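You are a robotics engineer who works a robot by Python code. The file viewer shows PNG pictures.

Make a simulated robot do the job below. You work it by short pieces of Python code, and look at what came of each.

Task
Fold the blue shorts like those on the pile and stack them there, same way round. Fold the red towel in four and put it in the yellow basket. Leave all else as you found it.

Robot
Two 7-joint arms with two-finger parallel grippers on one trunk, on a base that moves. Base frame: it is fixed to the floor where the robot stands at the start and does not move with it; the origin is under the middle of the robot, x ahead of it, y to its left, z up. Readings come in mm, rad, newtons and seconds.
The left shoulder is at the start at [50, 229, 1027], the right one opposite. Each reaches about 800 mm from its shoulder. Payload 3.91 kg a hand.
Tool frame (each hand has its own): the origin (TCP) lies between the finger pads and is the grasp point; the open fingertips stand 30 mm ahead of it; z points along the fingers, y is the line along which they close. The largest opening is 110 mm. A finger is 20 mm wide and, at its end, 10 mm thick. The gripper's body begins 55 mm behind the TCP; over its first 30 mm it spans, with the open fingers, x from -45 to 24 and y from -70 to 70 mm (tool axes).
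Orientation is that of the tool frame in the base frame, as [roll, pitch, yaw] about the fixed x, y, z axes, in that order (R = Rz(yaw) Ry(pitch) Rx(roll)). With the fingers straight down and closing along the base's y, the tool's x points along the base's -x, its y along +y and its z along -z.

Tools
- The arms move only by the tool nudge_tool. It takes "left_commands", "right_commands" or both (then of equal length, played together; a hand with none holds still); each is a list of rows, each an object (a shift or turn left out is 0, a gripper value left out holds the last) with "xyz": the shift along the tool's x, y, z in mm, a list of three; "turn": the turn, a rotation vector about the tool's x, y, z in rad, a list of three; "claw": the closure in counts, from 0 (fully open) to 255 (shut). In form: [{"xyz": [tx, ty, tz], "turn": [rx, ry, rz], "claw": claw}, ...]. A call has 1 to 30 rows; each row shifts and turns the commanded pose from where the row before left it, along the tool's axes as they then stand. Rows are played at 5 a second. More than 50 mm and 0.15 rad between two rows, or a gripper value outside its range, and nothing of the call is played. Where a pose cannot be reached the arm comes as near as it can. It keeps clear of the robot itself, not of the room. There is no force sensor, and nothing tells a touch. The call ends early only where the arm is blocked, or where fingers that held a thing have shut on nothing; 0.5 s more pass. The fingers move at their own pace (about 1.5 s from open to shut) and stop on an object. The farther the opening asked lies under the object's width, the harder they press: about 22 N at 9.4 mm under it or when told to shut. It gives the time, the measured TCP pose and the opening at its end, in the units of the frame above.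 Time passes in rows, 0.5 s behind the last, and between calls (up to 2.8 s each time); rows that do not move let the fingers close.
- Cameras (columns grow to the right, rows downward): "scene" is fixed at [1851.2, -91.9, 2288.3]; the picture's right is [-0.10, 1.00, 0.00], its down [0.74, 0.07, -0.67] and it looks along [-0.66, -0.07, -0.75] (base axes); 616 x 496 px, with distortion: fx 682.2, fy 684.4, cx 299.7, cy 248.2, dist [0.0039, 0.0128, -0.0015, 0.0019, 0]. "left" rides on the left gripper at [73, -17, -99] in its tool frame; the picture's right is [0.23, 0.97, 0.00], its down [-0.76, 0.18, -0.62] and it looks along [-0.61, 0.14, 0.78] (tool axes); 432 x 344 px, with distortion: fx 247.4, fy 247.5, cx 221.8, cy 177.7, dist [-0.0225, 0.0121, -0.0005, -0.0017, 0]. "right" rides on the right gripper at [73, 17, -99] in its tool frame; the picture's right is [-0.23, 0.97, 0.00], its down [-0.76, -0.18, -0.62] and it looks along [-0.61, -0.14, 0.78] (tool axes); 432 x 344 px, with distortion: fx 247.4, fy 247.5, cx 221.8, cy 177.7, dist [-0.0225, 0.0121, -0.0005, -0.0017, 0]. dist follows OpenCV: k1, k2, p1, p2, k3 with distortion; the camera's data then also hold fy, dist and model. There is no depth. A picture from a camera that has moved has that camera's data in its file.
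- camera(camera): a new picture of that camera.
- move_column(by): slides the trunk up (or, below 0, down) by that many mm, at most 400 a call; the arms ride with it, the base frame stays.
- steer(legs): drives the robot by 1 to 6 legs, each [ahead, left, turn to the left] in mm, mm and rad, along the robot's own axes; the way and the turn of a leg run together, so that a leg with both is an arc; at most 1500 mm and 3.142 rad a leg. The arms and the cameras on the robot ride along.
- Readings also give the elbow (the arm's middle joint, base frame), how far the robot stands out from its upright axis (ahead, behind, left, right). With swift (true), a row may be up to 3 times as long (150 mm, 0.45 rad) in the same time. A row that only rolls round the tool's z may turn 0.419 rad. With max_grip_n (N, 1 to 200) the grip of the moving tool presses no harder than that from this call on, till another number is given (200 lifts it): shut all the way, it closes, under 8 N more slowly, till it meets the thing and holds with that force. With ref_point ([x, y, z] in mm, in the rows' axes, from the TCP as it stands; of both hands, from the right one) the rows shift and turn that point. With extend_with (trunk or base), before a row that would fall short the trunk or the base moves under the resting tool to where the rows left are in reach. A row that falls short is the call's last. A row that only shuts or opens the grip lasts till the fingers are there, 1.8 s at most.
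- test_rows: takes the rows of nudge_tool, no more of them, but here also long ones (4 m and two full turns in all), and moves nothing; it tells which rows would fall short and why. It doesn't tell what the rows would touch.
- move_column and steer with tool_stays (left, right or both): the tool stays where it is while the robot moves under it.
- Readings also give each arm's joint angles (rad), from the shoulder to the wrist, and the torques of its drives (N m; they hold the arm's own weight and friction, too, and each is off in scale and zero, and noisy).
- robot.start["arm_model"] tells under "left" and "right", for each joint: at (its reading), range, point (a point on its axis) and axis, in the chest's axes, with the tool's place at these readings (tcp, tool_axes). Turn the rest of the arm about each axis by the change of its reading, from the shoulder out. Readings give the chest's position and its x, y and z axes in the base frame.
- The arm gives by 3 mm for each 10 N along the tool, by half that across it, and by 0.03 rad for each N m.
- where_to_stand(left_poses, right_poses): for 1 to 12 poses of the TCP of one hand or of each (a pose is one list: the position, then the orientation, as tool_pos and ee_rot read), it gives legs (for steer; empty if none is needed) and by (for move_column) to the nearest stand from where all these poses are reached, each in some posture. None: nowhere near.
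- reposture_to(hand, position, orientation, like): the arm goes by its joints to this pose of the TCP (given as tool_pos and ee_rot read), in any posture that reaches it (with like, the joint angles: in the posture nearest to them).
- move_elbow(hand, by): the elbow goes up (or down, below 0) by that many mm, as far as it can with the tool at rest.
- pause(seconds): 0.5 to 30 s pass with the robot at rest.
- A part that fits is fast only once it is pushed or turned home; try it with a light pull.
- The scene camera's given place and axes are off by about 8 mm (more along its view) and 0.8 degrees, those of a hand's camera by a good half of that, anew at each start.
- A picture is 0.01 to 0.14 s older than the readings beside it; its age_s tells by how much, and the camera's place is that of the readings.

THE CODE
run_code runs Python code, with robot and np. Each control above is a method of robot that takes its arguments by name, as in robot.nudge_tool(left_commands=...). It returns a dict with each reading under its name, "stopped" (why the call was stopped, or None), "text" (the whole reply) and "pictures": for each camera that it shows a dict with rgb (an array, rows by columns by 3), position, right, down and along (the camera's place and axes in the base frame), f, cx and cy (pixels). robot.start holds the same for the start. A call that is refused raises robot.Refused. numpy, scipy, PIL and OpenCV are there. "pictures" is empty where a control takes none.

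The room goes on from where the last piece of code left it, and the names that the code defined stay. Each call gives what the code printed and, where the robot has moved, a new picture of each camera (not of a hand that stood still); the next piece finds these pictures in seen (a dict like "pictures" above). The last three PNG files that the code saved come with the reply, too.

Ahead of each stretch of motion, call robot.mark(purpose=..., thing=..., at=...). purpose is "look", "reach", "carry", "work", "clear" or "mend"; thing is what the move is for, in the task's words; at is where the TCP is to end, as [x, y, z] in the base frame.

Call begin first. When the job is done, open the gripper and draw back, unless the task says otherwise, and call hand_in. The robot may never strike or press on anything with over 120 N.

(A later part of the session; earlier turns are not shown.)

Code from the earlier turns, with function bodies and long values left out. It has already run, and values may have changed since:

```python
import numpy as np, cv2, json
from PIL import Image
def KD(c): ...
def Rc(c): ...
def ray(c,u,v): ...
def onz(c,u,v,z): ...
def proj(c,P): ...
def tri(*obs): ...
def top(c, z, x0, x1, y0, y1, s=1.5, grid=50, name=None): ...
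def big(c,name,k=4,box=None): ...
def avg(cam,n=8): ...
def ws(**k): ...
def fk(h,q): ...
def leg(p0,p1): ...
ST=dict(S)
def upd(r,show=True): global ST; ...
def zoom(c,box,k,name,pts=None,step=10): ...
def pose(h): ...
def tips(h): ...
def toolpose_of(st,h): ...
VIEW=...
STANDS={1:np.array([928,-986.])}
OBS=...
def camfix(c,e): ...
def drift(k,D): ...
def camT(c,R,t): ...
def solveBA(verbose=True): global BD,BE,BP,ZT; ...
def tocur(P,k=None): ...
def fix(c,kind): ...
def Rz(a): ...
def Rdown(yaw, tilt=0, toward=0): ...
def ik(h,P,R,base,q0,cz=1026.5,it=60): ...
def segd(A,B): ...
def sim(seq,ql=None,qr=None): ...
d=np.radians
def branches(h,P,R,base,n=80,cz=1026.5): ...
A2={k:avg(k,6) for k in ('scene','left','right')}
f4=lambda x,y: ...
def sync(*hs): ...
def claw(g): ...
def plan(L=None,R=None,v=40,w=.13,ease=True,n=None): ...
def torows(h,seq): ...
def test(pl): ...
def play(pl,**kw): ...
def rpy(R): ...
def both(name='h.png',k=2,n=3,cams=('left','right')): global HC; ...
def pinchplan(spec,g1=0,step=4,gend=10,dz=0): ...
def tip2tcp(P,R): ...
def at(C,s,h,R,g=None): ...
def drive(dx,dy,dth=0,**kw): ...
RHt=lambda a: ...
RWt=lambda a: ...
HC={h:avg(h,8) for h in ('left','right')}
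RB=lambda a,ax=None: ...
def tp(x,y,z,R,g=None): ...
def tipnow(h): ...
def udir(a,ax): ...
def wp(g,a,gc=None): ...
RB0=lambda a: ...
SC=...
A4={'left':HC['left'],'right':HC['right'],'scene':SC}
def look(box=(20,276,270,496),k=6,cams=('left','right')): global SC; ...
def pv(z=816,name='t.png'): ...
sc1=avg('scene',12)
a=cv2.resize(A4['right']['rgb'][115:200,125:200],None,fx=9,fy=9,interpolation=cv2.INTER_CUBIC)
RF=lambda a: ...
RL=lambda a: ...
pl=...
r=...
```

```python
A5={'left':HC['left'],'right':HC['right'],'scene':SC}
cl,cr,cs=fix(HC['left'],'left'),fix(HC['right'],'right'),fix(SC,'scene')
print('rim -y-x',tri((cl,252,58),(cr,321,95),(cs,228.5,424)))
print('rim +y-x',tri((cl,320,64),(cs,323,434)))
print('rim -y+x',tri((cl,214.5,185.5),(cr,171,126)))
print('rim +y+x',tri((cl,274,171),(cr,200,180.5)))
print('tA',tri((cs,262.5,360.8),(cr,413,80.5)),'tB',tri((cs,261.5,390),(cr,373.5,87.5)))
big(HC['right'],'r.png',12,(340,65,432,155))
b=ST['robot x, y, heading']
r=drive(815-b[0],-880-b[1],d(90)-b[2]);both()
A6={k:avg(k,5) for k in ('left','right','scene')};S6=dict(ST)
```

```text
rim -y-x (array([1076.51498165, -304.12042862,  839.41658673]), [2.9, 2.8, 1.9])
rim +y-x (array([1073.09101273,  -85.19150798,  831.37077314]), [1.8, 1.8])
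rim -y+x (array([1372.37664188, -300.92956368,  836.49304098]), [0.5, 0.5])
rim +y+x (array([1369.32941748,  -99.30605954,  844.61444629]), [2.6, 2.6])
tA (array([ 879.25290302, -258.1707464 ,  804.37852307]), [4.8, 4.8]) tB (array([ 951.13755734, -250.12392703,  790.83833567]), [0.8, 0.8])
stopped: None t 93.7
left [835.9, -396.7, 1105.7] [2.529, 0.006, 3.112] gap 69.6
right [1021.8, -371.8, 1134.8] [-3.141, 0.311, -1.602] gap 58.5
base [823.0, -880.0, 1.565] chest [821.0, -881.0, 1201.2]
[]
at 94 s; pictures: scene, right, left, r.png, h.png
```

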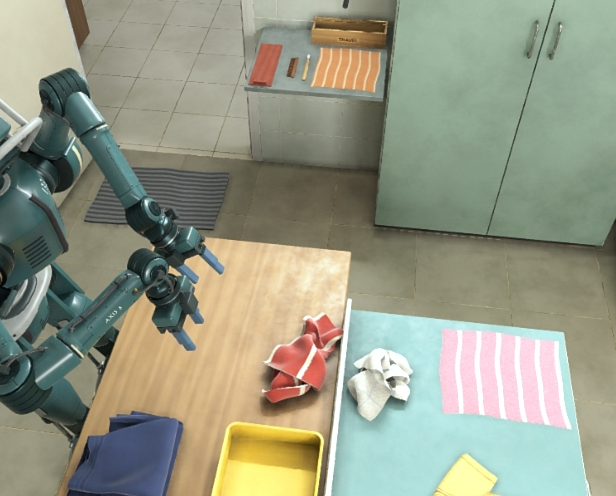

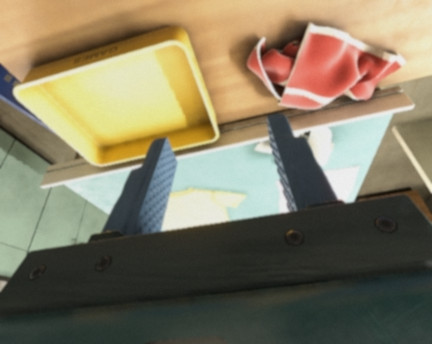

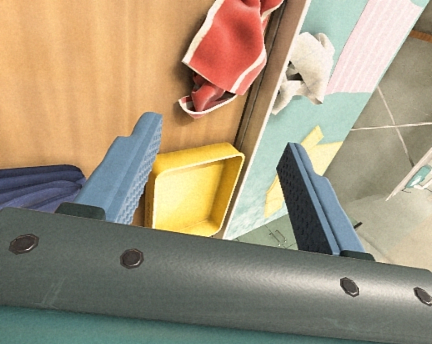

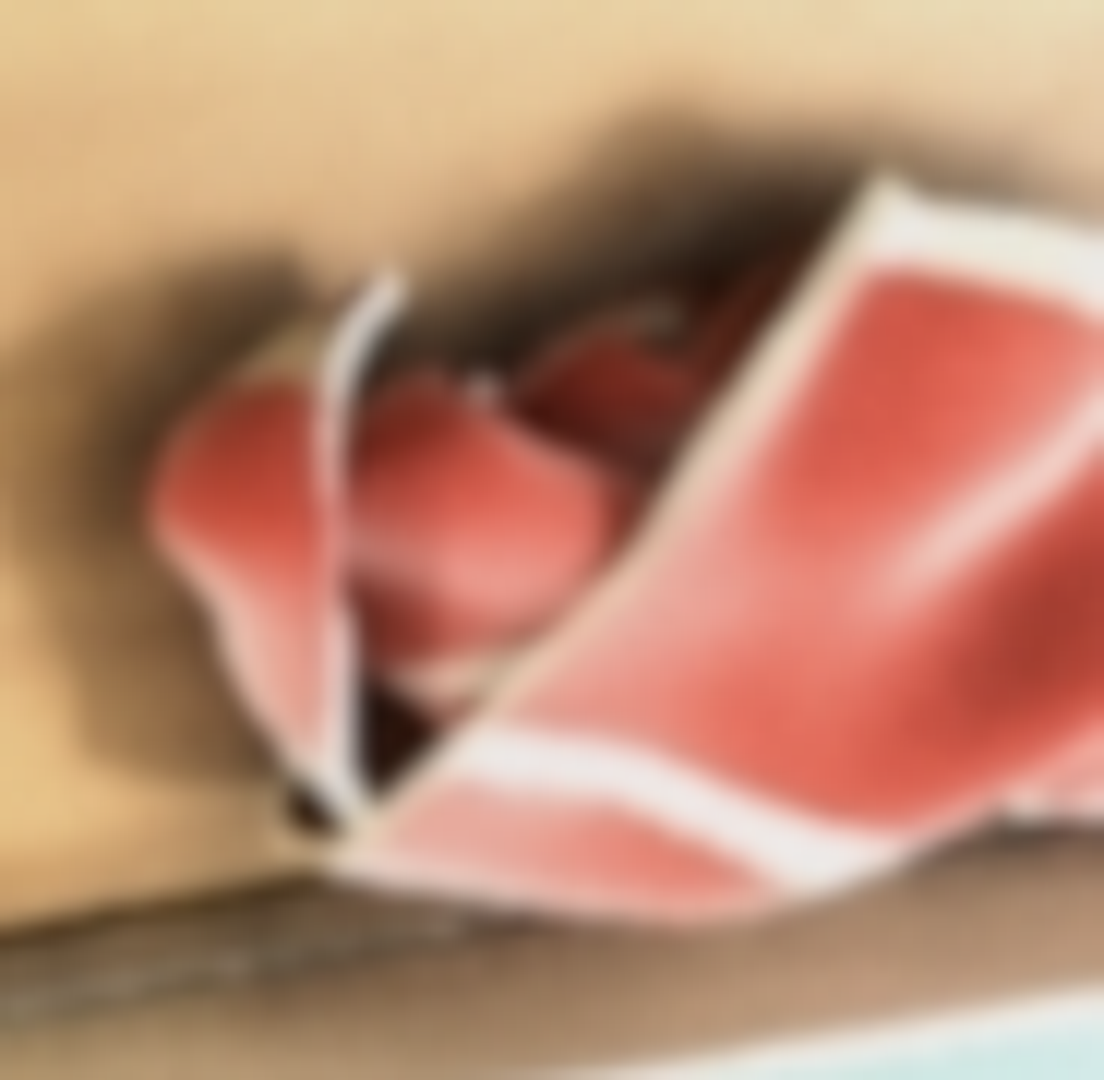

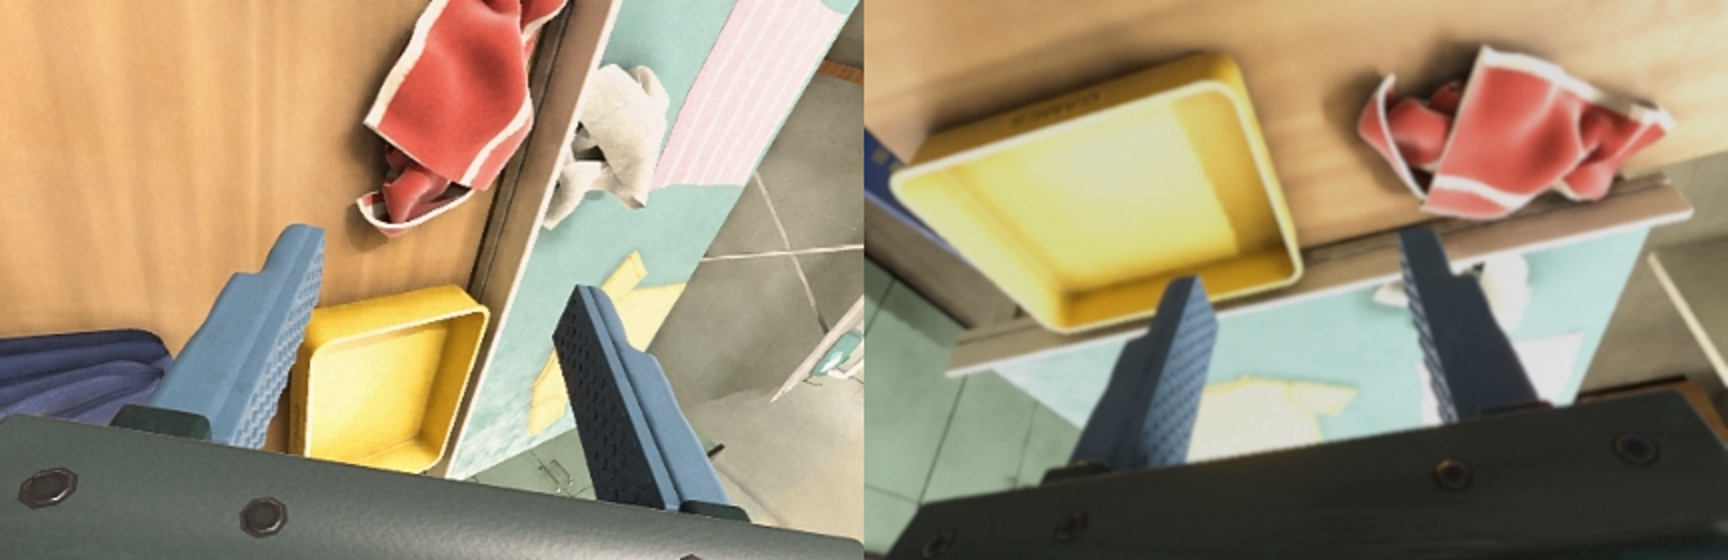

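```python
r=upd(robot.move_column(by=-165));sync()
A7={k:avg(k,6) for k in ('left','right','scene')};S7=dict(ST)
zoom(A6['left'],(165,0,295,130),11,'l0.png');zoom(A7['left'],(170,0,350,180),8,'l.png');zoom(A7['right'],(230,20,432,190),8,'r.png')
```

```text
stopped: None t 96.3
left [835.1, -396.1, 941.5] [2.527, 0.005, 3.112] gap 69.6
right [1020.9, -371.2, 970.8] [-3.141, 0.312, -1.602] gap 58.5
base [822.7, -879.8, 1.565] chest [819.9, -880.4, 1036.1]
at 96 s; pictures: scene, right, left, l0.png, l.png, r.png
```

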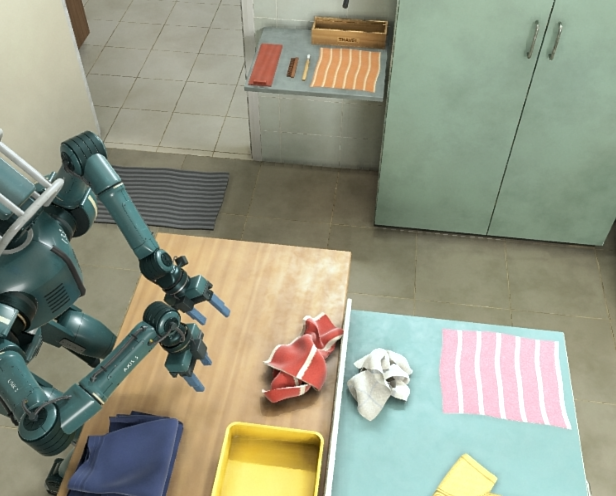

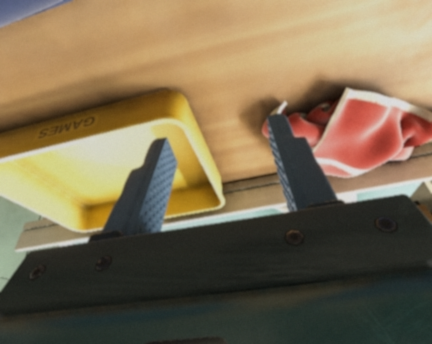

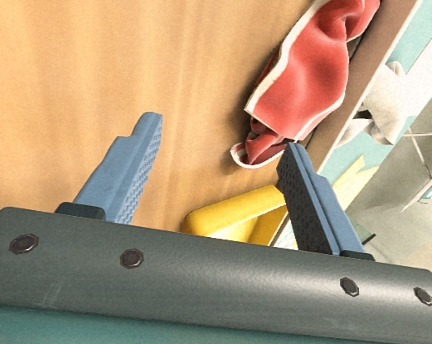

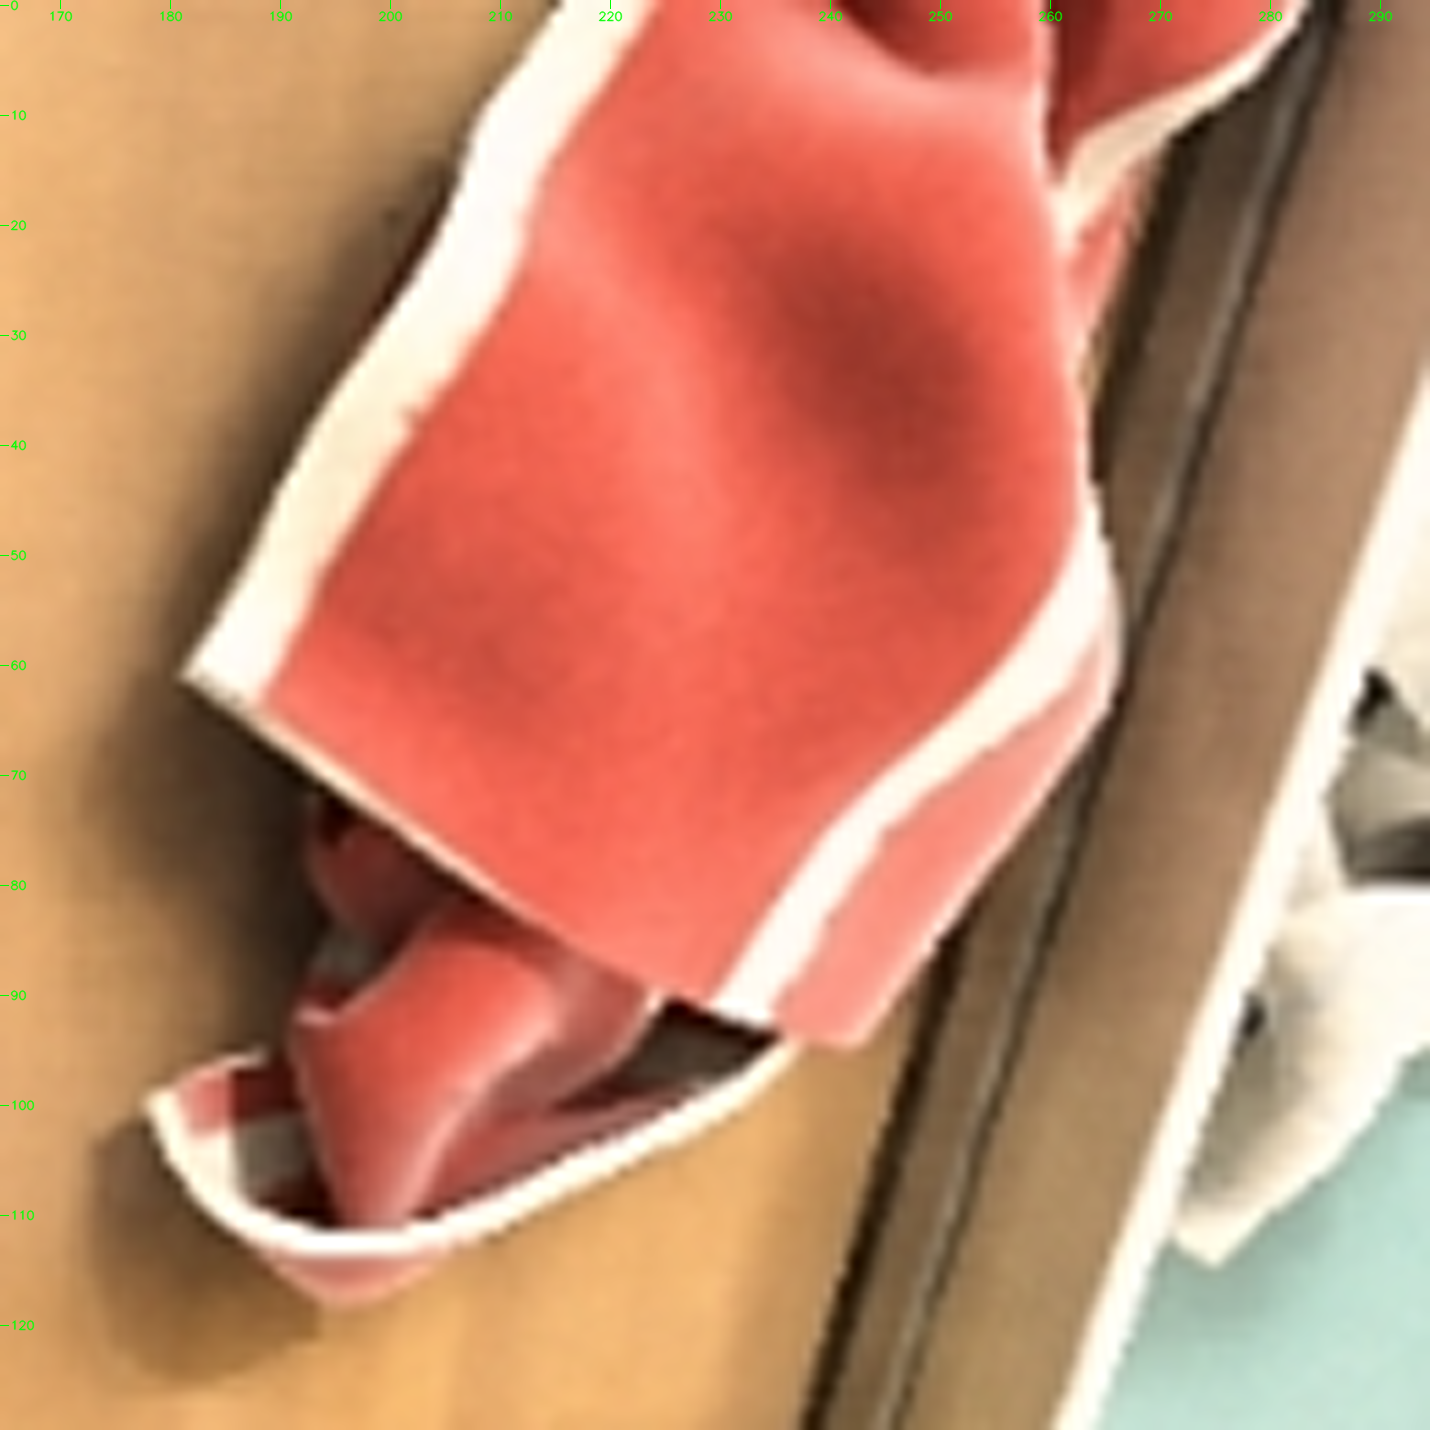

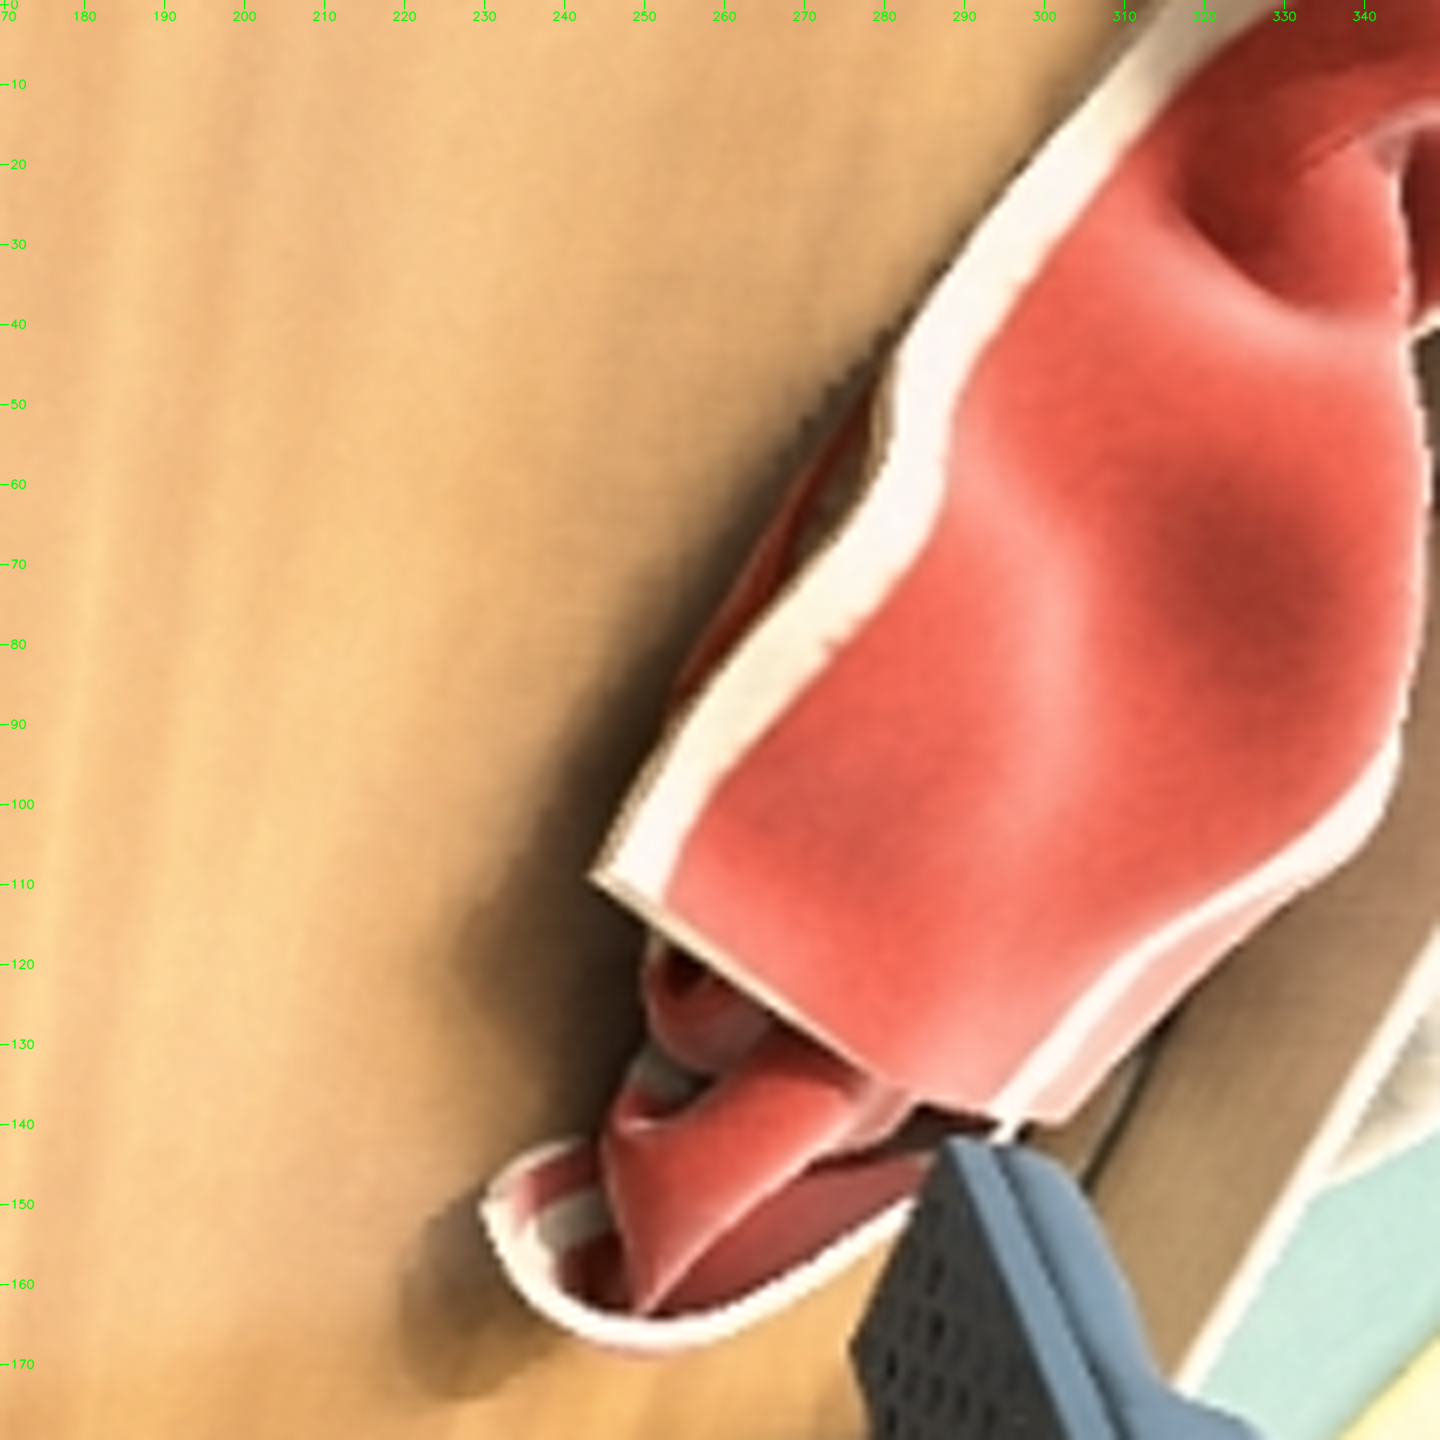

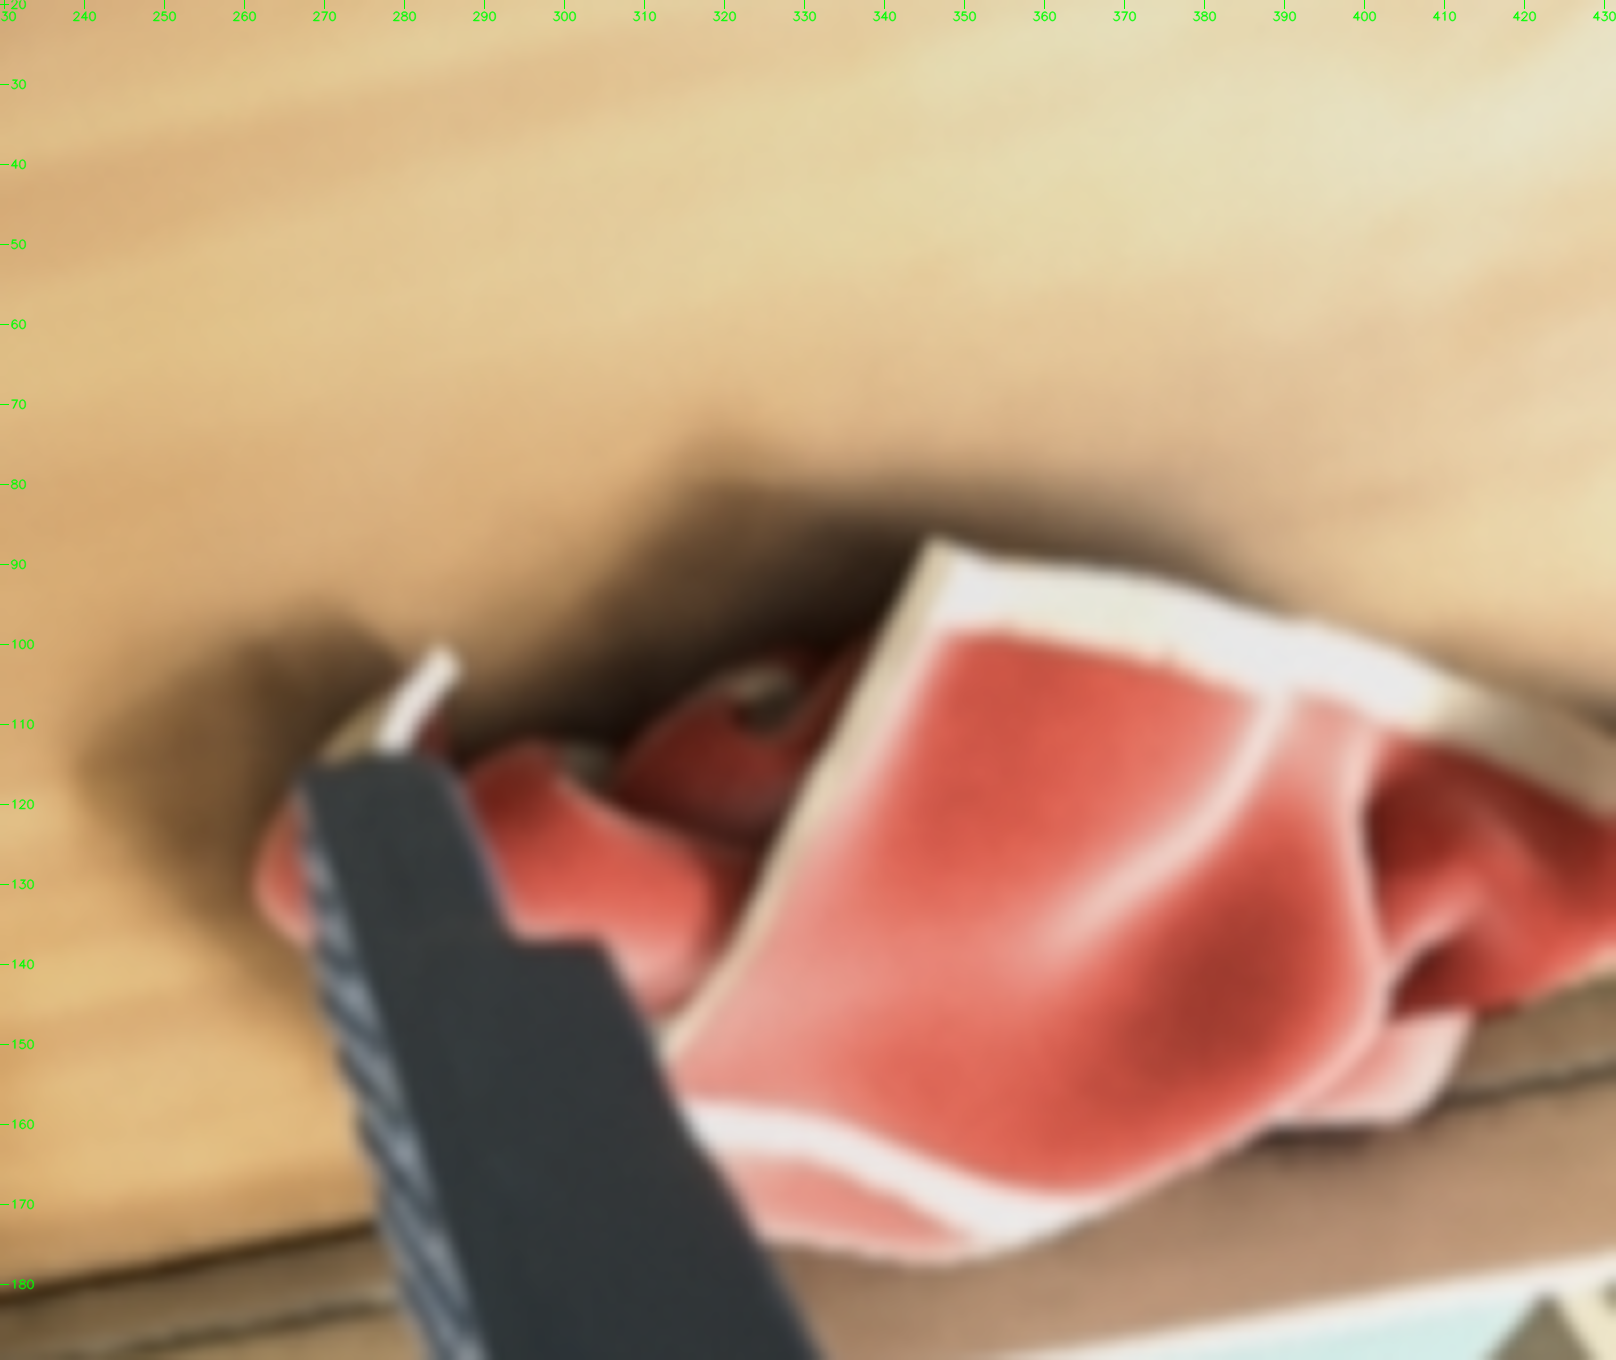

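```python
STANDS[4]=np.array([928,-986.])
for n,c,k in (('l6',A6['left'],'left'),('r6',A6['right'],'right'),('l7',A7['left'],'left'),('r7',A7['right'],'right')): VIEW[n]=(c,k,4)
OBS['tA']+=[('l6',181.5,61,1),('l7',243.5,109,1),('r6',310,23.5,1.5),('r7',346.5,87.5,1.5)]
OBS['tB']+=[('l6',178,100,1),('l7',230,150,1),('r6',264,37.5,1.5),('r7',285,101.5,1.5)]
OBS['tN']=[('l6',201.5,37,1),('l7',273.5,80,1),('r7',375.5,101.5,1.5)]
OBS['tS']=[('l6',229.5,91,1),('l7',293.5,139,1),('r7',315,157,2),('s',295.5,377,1)]
OBS['tC']=[('s',322,312,1),('r6',404,59,3)]
solveBA();CUR=4
for n in ('tA','tB','tN','tS','tC'): print(n,tocur(BP[n]).round(1))
l6,l7,r6,r7,cs=fix(A6['left'],'left'),fix(A7['left'],'left'),fix(A6['right'],'right'),fix(A7['right'],'right'),fix(sc1,'scene')
def curve(c1,pts1,c2,pts2):
    pts2=np.array(pts2,float);t=np.linspace(0,len(pts2)-1,120)
    D=np.stack([np.interp(t,np.arange(len(pts2)),pts2[:,i]) for i in (0,1)],1)
    for p in pts1:
        best=min((tri((c1,*p),(c2,*q)) for q in D),key=lambda x:x[1][0]);print(p,best[0].round(1),best[1][0])
print('B top edge');curve(cs,[(264,390.7),(267,391),(270,390),(275,388.8),(285,387.3),(300,385.7)],l7,[(230,150),(233,158),(240,164),(250,166.5),(262,163),(275,155),(283,149)])
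print('B low',tri((cs,273,402),(l6,196,118),(r6,247.5,64)))
print('A plain edge');curve(l7,[(250,113.5),(258,119),(266,125),(278,133.5)],r7,[(346,88),(338,104),(329,122),(321,139),(312,151)])
zoom(A6['right'],(235,10,345,120),12,'r.png')
```

```text
zt 779.7 +- 1.3 {'scene': array([ 1.8, -4.2, -1.2, 12.2,  3.8,  6.6]), 'left': array([-1.2, -2.2,  7.6, -1. , -0.4, -5.1]), 'right': array([ 0.5,  1.2, -2. ,  3.3,  6.5, -6.1])} {1: array([  0.1, -17.3, -25. ]), 2: array([  1.6, -18.2, -28.5]), 3: array([ -1.8, -18.6, -30.7]), 4: array([-12. , -20.4, -39. ])}
[('Eleft', [-0.4, -0.7, 1.9, -0.2, -0.1, -0.9]), ('T1:r0', [-1.2, 1.7]), ('tA:s', [0.0, 2.2])]
tA [ 882.5 -256.7  804.7]
tB [ 954.2 -247.1  791.4]
tN [ 845.2 -228.2  809.2]
tS [ 925.  -165.   828.7]
tC [ 687.3 -124.3  781.6]
B top edge
(264, 390.7) [ 966.9 -238.5  810.5] 0.1
(267, 391) [ 968.8 -230.4  814.3] 0.1
(270, 390) [ 968.1 -223.1  819.2] 0.2
(275, 388.8) [ 964.8 -211.   822. ] 0.1
(285, 387.3) [ 957.3 -187.2  822. ] 0.0
(300, 385.7) [ 949.9 -154.7  817.4] 5.2
B low (array([ 989.18592613, -212.31750889,  801.73641637]), [0.7, 1.8, 1.6])
A plain edge
(250, 113.5) [ 888.5 -245.1  805.8] 0.1
(258, 119) [ 895.  -232.8  810.4] 0.0
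(266, 125) [ 902.2 -220.1  815.8] 0.1
(278, 133.5) [ 913.2 -199.7  824.4] 0.1
at 96 s; pictures: r.png
```

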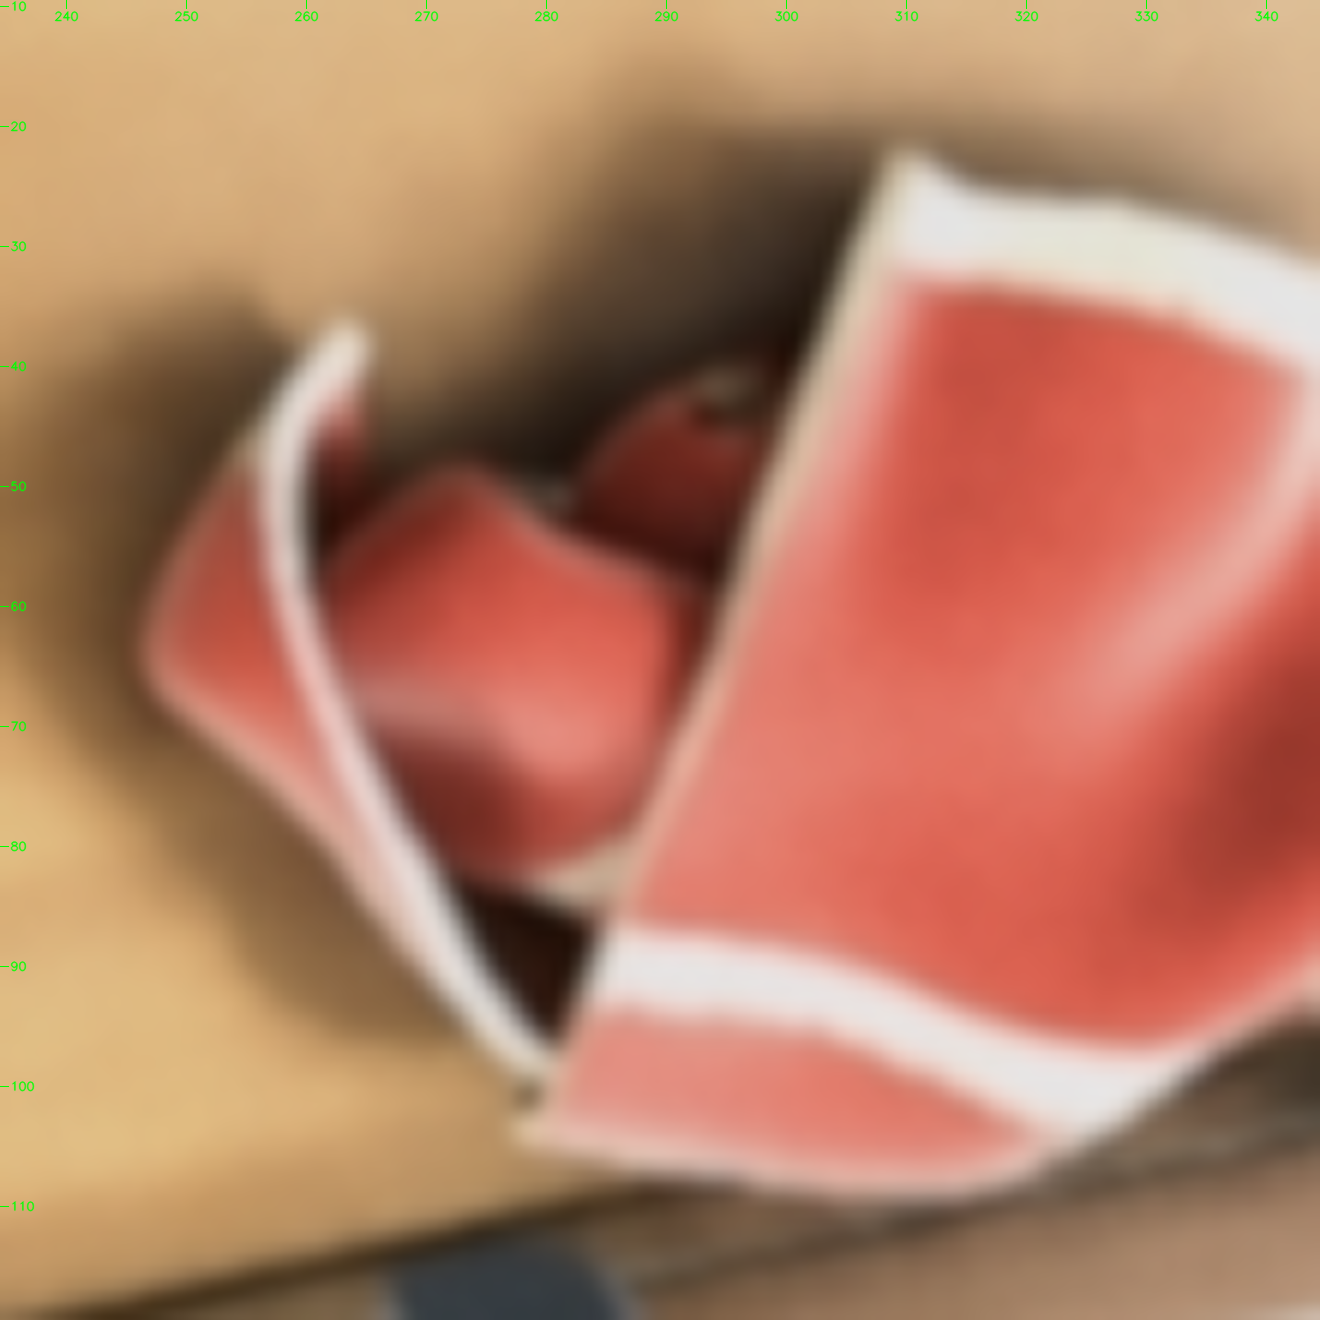

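```python
RA=lambda a,hd:Rdown(d(hd+90),d(a),d(hd))   # left hand: fingers leaned by a toward heading hd, closing in that vertical plane
b4=[ST['chest position'][0],ST['chest position'][1],ST['robot x, y, heading'][2]];cz=ST['chest position'][2]
print(b4,cz)
B_=branches('left',tip2tcp([884,-285,835],RA(52,98)),RA(52,98),b4,60,cz)
for m,q,el in B_[:14]: print(round(m,2),q.round(2),el.round())
print('under flap',tri((l7,251,122),(r7,323,105)),onz(l7,255,85,785).round(),onz(l7,270,62,785).round(),onz(l7,242,142,785).round())
```

```text
[819.9, -880.4, 1.565] 1036.1
0.39 [ 1.32 -0.01 -1.48  1.39  0.4  -1.57 -0.06] [ 616. -529.  961.]
0.39 [ 1.29 -0.01 -1.44  1.39  0.36 -1.58 -0.09] [ 617. -531.  953.]
0.38 [ 1.24 -0.02 -1.37  1.39  0.3  -1.6  -0.14] [ 620. -536.  938.]
0.34 [ 1.69 -0.06 -1.93  1.39  0.82 -1.35  0.25] [ 631. -522. 1066.]
0.34 [ 1.1  -0.06 -1.21  1.39  0.12 -1.63 -0.28] [ 631. -551.  903.]
0.32 [ 1.05 -0.09 -1.14  1.39  0.05 -1.64 -0.35] [ 637. -559.  889.]
0.28 [ 1.82 -0.13 -2.1   1.39  0.97 -1.23  0.35] [ 649. -531. 1103.]
0.27 [ 0.96 -0.13 -1.03  1.39 -0.08 -1.63 -0.45] [ 650. -573.  870.]
0.17 [ 0.82 -0.23 -0.84  1.39 -0.29 -1.6  -0.62] [ 679. -603.  842.]
0.16 [ 0.81 -0.24 -0.83  1.39 -0.31 -1.6  -0.64] [ 681. -605.  841.]
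0.16 [ 0.81 -0.24 -0.82  1.39 -0.31 -1.6  -0.64] [ 682. -606.  840.]
0.14 [ 1.73 -0.08 -1.98  1.39 -2.28  1.32 -2.86] [ 635. -524. 1077.]
0.11 [ 0.76 -0.29 -0.76  1.39  2.75  1.57  2.44] [ 694. -618.  833.]
0.08 [ 0.73 -0.32 -0.72  1.39  2.7   1.56  2.4 ] [ 702. -625.  830.]
under flap (array([ 906.33348981, -231.04221601,  797.89830297]), [0.7, 0.7]) [ 861. -230.  785.] [ 833. -216.  785.] [ 948. -221.  785.]
at 96 s; pictures: none, as the robot has not moved
```

```python
Pg=np.array([868,-345,915.]);Rg=RA(46,98)
qg,e,a,A_=ik('left',Pg,Rg,b4,[1.75,-0.06,-1.95,1.5,0.8,-1.3,0.25],cz,200);print(qg.round(2),e,a)
q0=np.array(ST['left_joint angles']);B=Rz(b4[2])
for t in np.linspace(0,1,9):
    p,R,pts,_=fk('left',q0+(qg-q0)*t);P=B@p+[b4[0],b4[1],cz];R=B@R
    C=np.array([P+R@v for v in ([0,45,30],[0,-45,30],[90,-17,-99],[0,70,-55],[0,-70,-55])])
    print(round(t,2),P.round(),'minz',C[:,2].min().round(),'maxx',C[:,0].max().round(),'maxy',C[:,1].max().round())
```

```text
[ 1.84  0.05 -1.83  1.58  1.03 -1.43  0.2 ] 0.004412245808891348 4.995607195640701e-06
0.0 [ 838. -397.  941.] minz 891.0 maxx 840.0 maxy -343.0
0.12 [ 920. -427.  925.] minz 878.0 maxx 937.0 maxy -376.0
0.25 [ 988. -443.  942.] minz 897.0 maxx 1013.0 maxy -395.0
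0.38 [1028. -435.  977.] minz 934.0 maxx 1052.0 maxy -389.0
0.5 [1036. -407. 1008.] minz 965.0 maxx 1069.0 maxy -361.0
0.62 [1015. -368. 1019.] minz 970.0 maxx 1050.0 maxy -323.0
0.75 [ 972. -336. 1002.] minz 957.0 maxx 1001.0 maxy -291.0
0.88 [ 919. -326.  963.] minz 911.0 maxx 936.0 maxy -278.0
1.0 [ 868. -345.  915.] minz 862.0 maxx 880.0 maxy -293.0
at 96 s; pictures: none, as the robot has not moved
```

```python
def jpath(h,qg,q0=None):
    q0=np.array(ST[h+'_joint angles']) if q0 is None else q0;B=Rz(b4[2]);o='right' if h=='left' else 'left'
    po,Ro=pose(o);GP=np.array([[x,y,z] for x in(-45,24) for y in(-70,0,70) for z in(-55,-110)]+[[0,0,30],[0,40,30],[0,-40,30],[90,0,-99],[0,0,-150],[0,0,-190]])
    O=po+GP@Ro.T;md=1e9;mz=1e9;L=0;pp=None
    for t in np.linspace(0,1,21):
        p,R,pts,_=fk(h,q0+(qg-q0)*t);P=B@p+[b4[0],b4[1],cz];C=P+GP@(B@R).T
        md=min(md,np.linalg.norm(C[:,None]-O[None],axis=2).min());mz=min(mz,C[:,2].min())
        if pp is not None:L+=np.linalg.norm(P-pp)
        pp=P
    return round(md),round(mz),round(L)
for Pg,a_,hd in (([868,-345,915],46,98),([830,-350,920],46,90),([820,-360,920],46,75),([830,-350,920],45,65),([800,-370,930],40,70)):
    for seed in ([1.75,-0.06,-1.95,1.5,0.8,-1.3,0.25],[2.3,-0.2,-2.4,1.6,1.6,-.8,0.1]):
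        qg,e,a,A_=ik('left',np.array(Pg,float),RA(a_,hd),b4,seed,cz,200);print(Pg,a_,hd,qg.round(2),jpath('left',qg))
```

```text
[868, -345, 915] 46 98 [ 1.84  0.05 -1.83  1.58  1.03 -1.43  0.2 ] (7, 865, 503)
[868, -345, 915] 46 98 [ 2.34 -0.27 -2.4   1.58  1.57 -0.84  0.38] (9, 865, 313)
[830, -350, 920] 46 90 [ 1.88  0.22 -1.86  1.77  1.01 -1.32  0.12] (3, 870, 471)
[830, -350, 920] 46 90 [ 2.41 -0.13 -2.45  1.77  1.39 -0.7   0.4 ] (16, 870, 267)
[820, -360, 920] 46 75 [ 1.92  0.36 -1.9   1.89  0.98 -1.1  -0.06] (9, 870, 419)
[820, -360, 920] 46 75 [ 2.42  0.01 -2.47  1.89  1.13 -0.55  0.36] (25, 870, 218)
[830, -350, 920] 45 65 [ 1.92  0.39 -1.92  1.84  1.05 -0.93 -0.27] (10, 871, 397)
[830, -350, 920] 45 65 [ 2.37  0.07 -2.46  1.84  1.15 -0.42  0.13] (25, 871, 206)
[800, -370, 930] 40 70 [ 1.95  0.45 -1.87  1.91  1.17 -1.05 -0.28] (5, 881, 427)
[800, -370, 930] 40 70 [ 2.44  0.13 -2.45  1.91  1.41 -0.49 -0.05] (33, 881, 228)
at 96 s; pictures: none, as the robot has not moved
```

```python
robot.mark(purpose='reach',thing='red towel',at=[880,-258,816])
for Pg,a_,hd in (([815,-355,920],46,72),([790,-365,925],44,68),([760,-370,930],42,65)):
    qg,e,a,A_=ik('left',np.array(Pg,float),RA(a_,hd),b4,[2.4,0,-2.45,1.85,1.15,-.5,0.3],cz,200);print(qg.round(2),jpath('left',qg))
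    try:
        r=upd(robot.reposture_to(hand='left',position=Pg,orientation=rpy(RA(a_,hd)),like=[float(x) for x in qg]));print(ST['left_joint angles']);sync();break
    except robot.Refused as e: print('refused',e)
```

```text
[ 2.41  0.05 -2.48  1.89  1.09 -0.5   0.31] (29, 870, 211)
refused it found no way there; nothing moved
[ 2.46  0.12 -2.53  1.96  1.11 -0.41  0.21] (41, 876, 189)
stopped: None t 100.3
left [789.5, -364.4, 924.6] [2.375, 0.002, 2.756] gap 69.6
right [1021.0, -371.2, 969.8] [-3.141, 0.311, -1.602] gap 58.5
base [822.7, -879.8, 1.565] chest [820.0, -880.4, 1036.5]
[2.295, 0.304, -2.321, 1.95, 1.147, -0.627, -0.021]
at 100 s; pictures: scene, left
```

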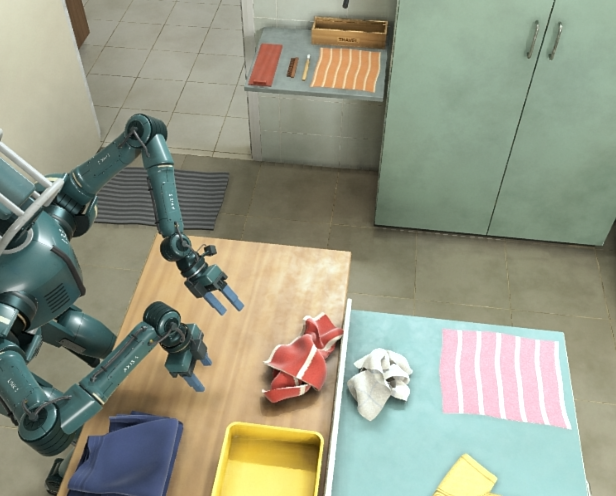

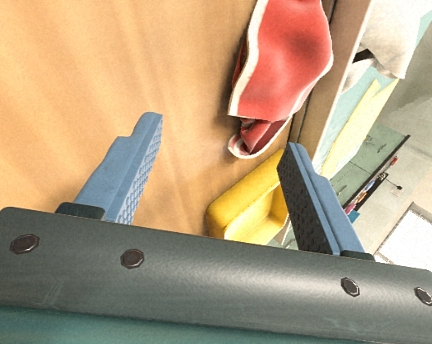

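```python
def uvec(a,hd): return np.array([np.cos(d(hd))*np.cos(d(a)),np.sin(d(hd))*np.cos(d(a)),np.sin(d(a))])
def lowf(Lc,g,a,hd,gc=None,RR=RA):
    R=RR(a,hd);return (tip2tcp(np.array(Lc,float)+g/2*uvec(a,hd),R),R,g if gc is None else gc)
pl=plan(L=[lowf([862,-305,825],40,52,88),lowf([881,-268,794],32,54,94)],v=25)
r=test(pl)
if 'every row' in r['text']:
    r=play(pl);both(k=2)
    big(HC['left'],'l.png',6,(140,20,380,240))
```

```text
8 rows; test: every row is in reach
["left joints allow a turn about the tool's z of: [3.491, -3.84]"]
left [ 882.2 -283.1  825.4] err [ 0.2 -0.3  0.8] [-0.     0.004  0.004] gap 33.3 q [1.763, -0.129, -2.168, 1.321, 0.874, -1.11, 0.342] tq [21.73, 1.61, 3.78, -1.62, -0.6, -0.35, -0.1]
t 102.4 chest [819.9, -880.4, 1035.6]
at 102 s; pictures: scene, left, h.png, l.png
```

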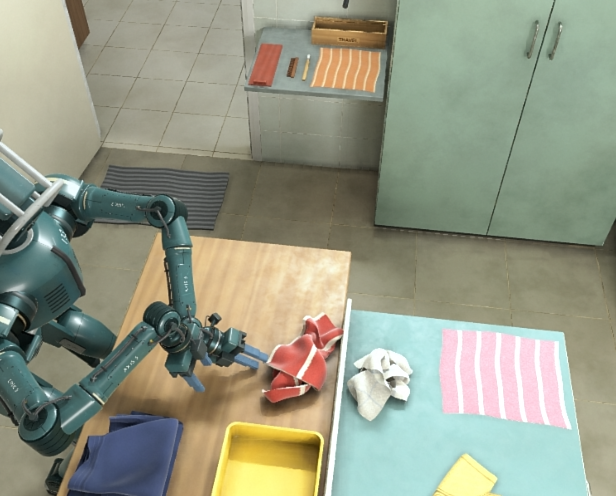

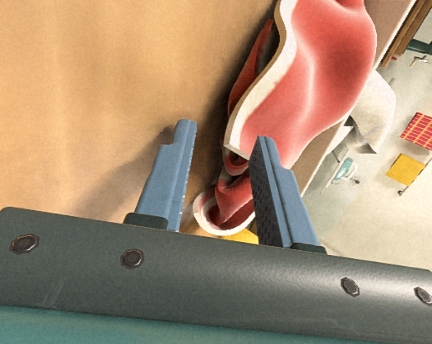

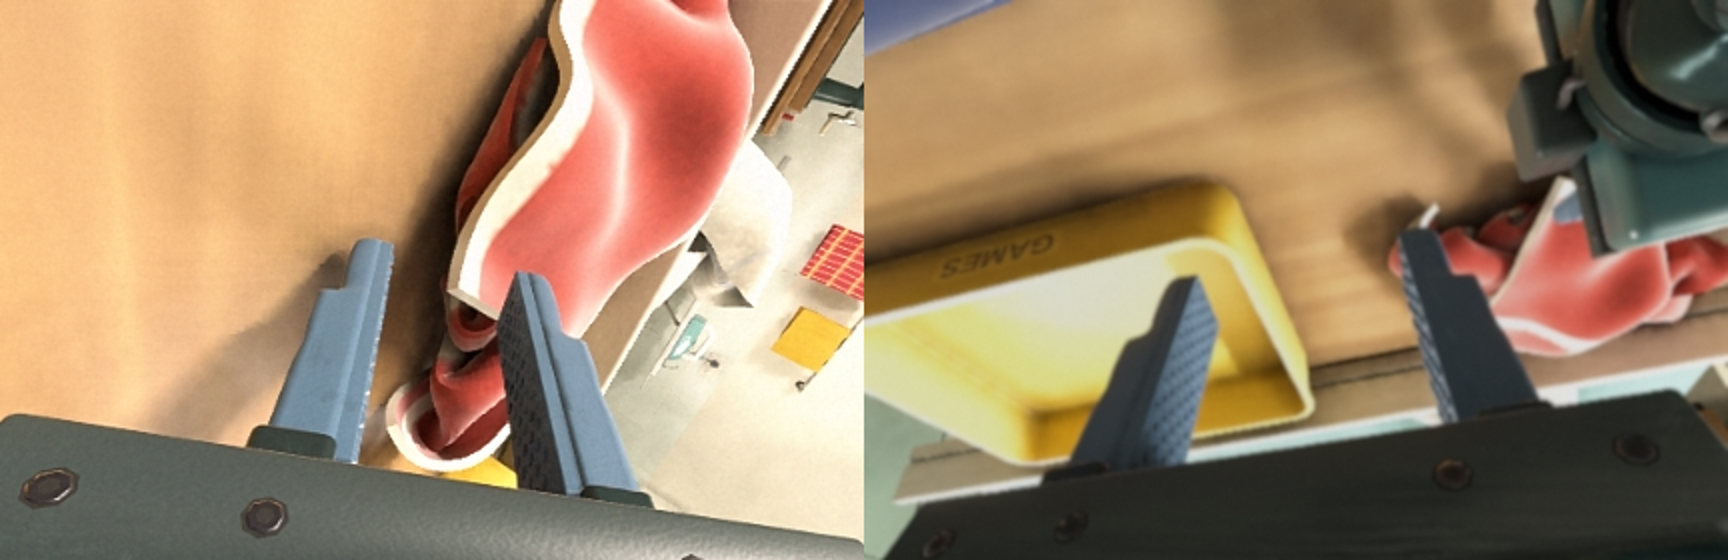

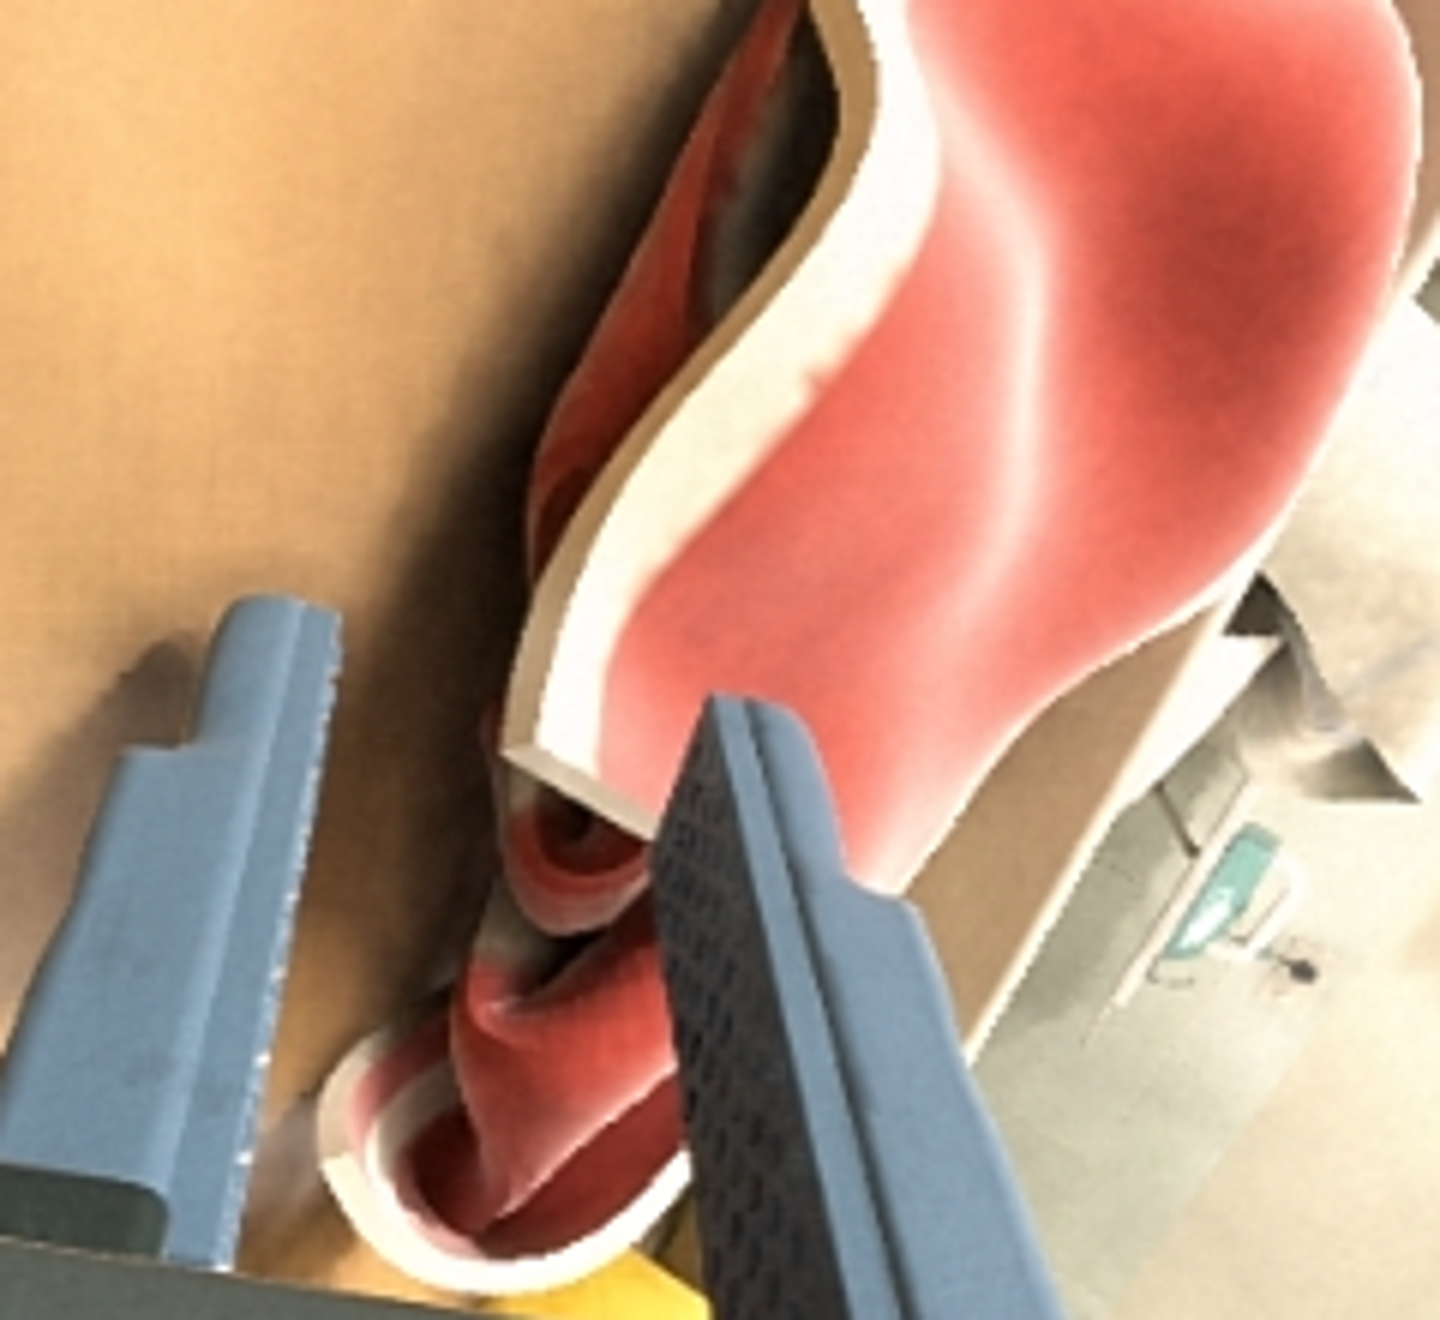

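```python
l8=fix(HC['left'],'left')
print('A',tri((l8,224.5,144.5),(l7,243.5,109),(r7,346.5,87.5)))
curve(l7,[(254,86),(260,76),(268,63),(276,51)],l8,[(230,115),(228,100),(233,86),(250,53),(268,22)])
print('wave',tri((l8,231,172),(l7,252,127)),tri((l8,223,150),(r7,322,103)))
print('B',tri((l8,193,205),(l7,230,150),(r7,285,101.5)))
p,R=pose('left');print('lower inner tip',(p+R@[0,-16.6,30]).round(1),(p+R@[0,16.6,30]).round(1))
```

```text
A (array([ 882.76165272, -256.80740549,  805.35109638]), [2.2, 1.2, 1.6])
(254, 86) [ 859.8 -237.2  791.1] 0.0
(260, 76) [ 848.  -230.9  790. ] 0.1
(268, 63) [ 832.6 -224.5  790.4] 0.1
(276, 51) [ 818.9 -217.9  790.9] 0.2
wave (array([ 906.53271802, -239.23324029,  810.21811018]), [0.7, 0.7]) (array([ 904.35060092, -226.88107669,  791.00687536]), [1.9, 1.9])
B (array([ 953.22692092, -244.19461379,  789.67117324]), [2.5, 2.2, 0.6])
lower inner tip [ 881.  -268.6  794.3] [ 879.7 -249.2  821.2]
at 102 s; pictures: none, as the robot has not moved
```

```python
pl=plan(L=[lowf([880,-249,794],32,54,94),lowf([879,-239,800],28,54,94),lowf([878.5,-235,805],22,54,94)],v=7,ease=False)
pl['left']+=[lowf([878.5,-234,806],16,54,94),lowf([878.5,-234,806],10,54,94),lowf([878.5,-234,806],4,54,94,0),lowf([878.5,-234,806],4,54,94,0)]
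r=play(pl);both(k=2)
big(HC['left'],'l.png',6,(140,20,380,240))
```

```text
["left joints allow a turn about the tool's z of: [3.316, -3.665]"]
left [ 880.5 -257.1  826.1] err [ 0.4 -0.1  0.8] [-0.     0.004  0.002] gap 3.0 q [1.693, -0.119, -2.108, 1.199, 0.843, -1.082, 0.229] tq [22.05, 1.21, 4.2, -1.24, -0.5, -0.37, -0.07]
t 104.7 chest [820.1, -880.5, 1037.2]
at 105 s; pictures: scene, left, h.png, l.png
```

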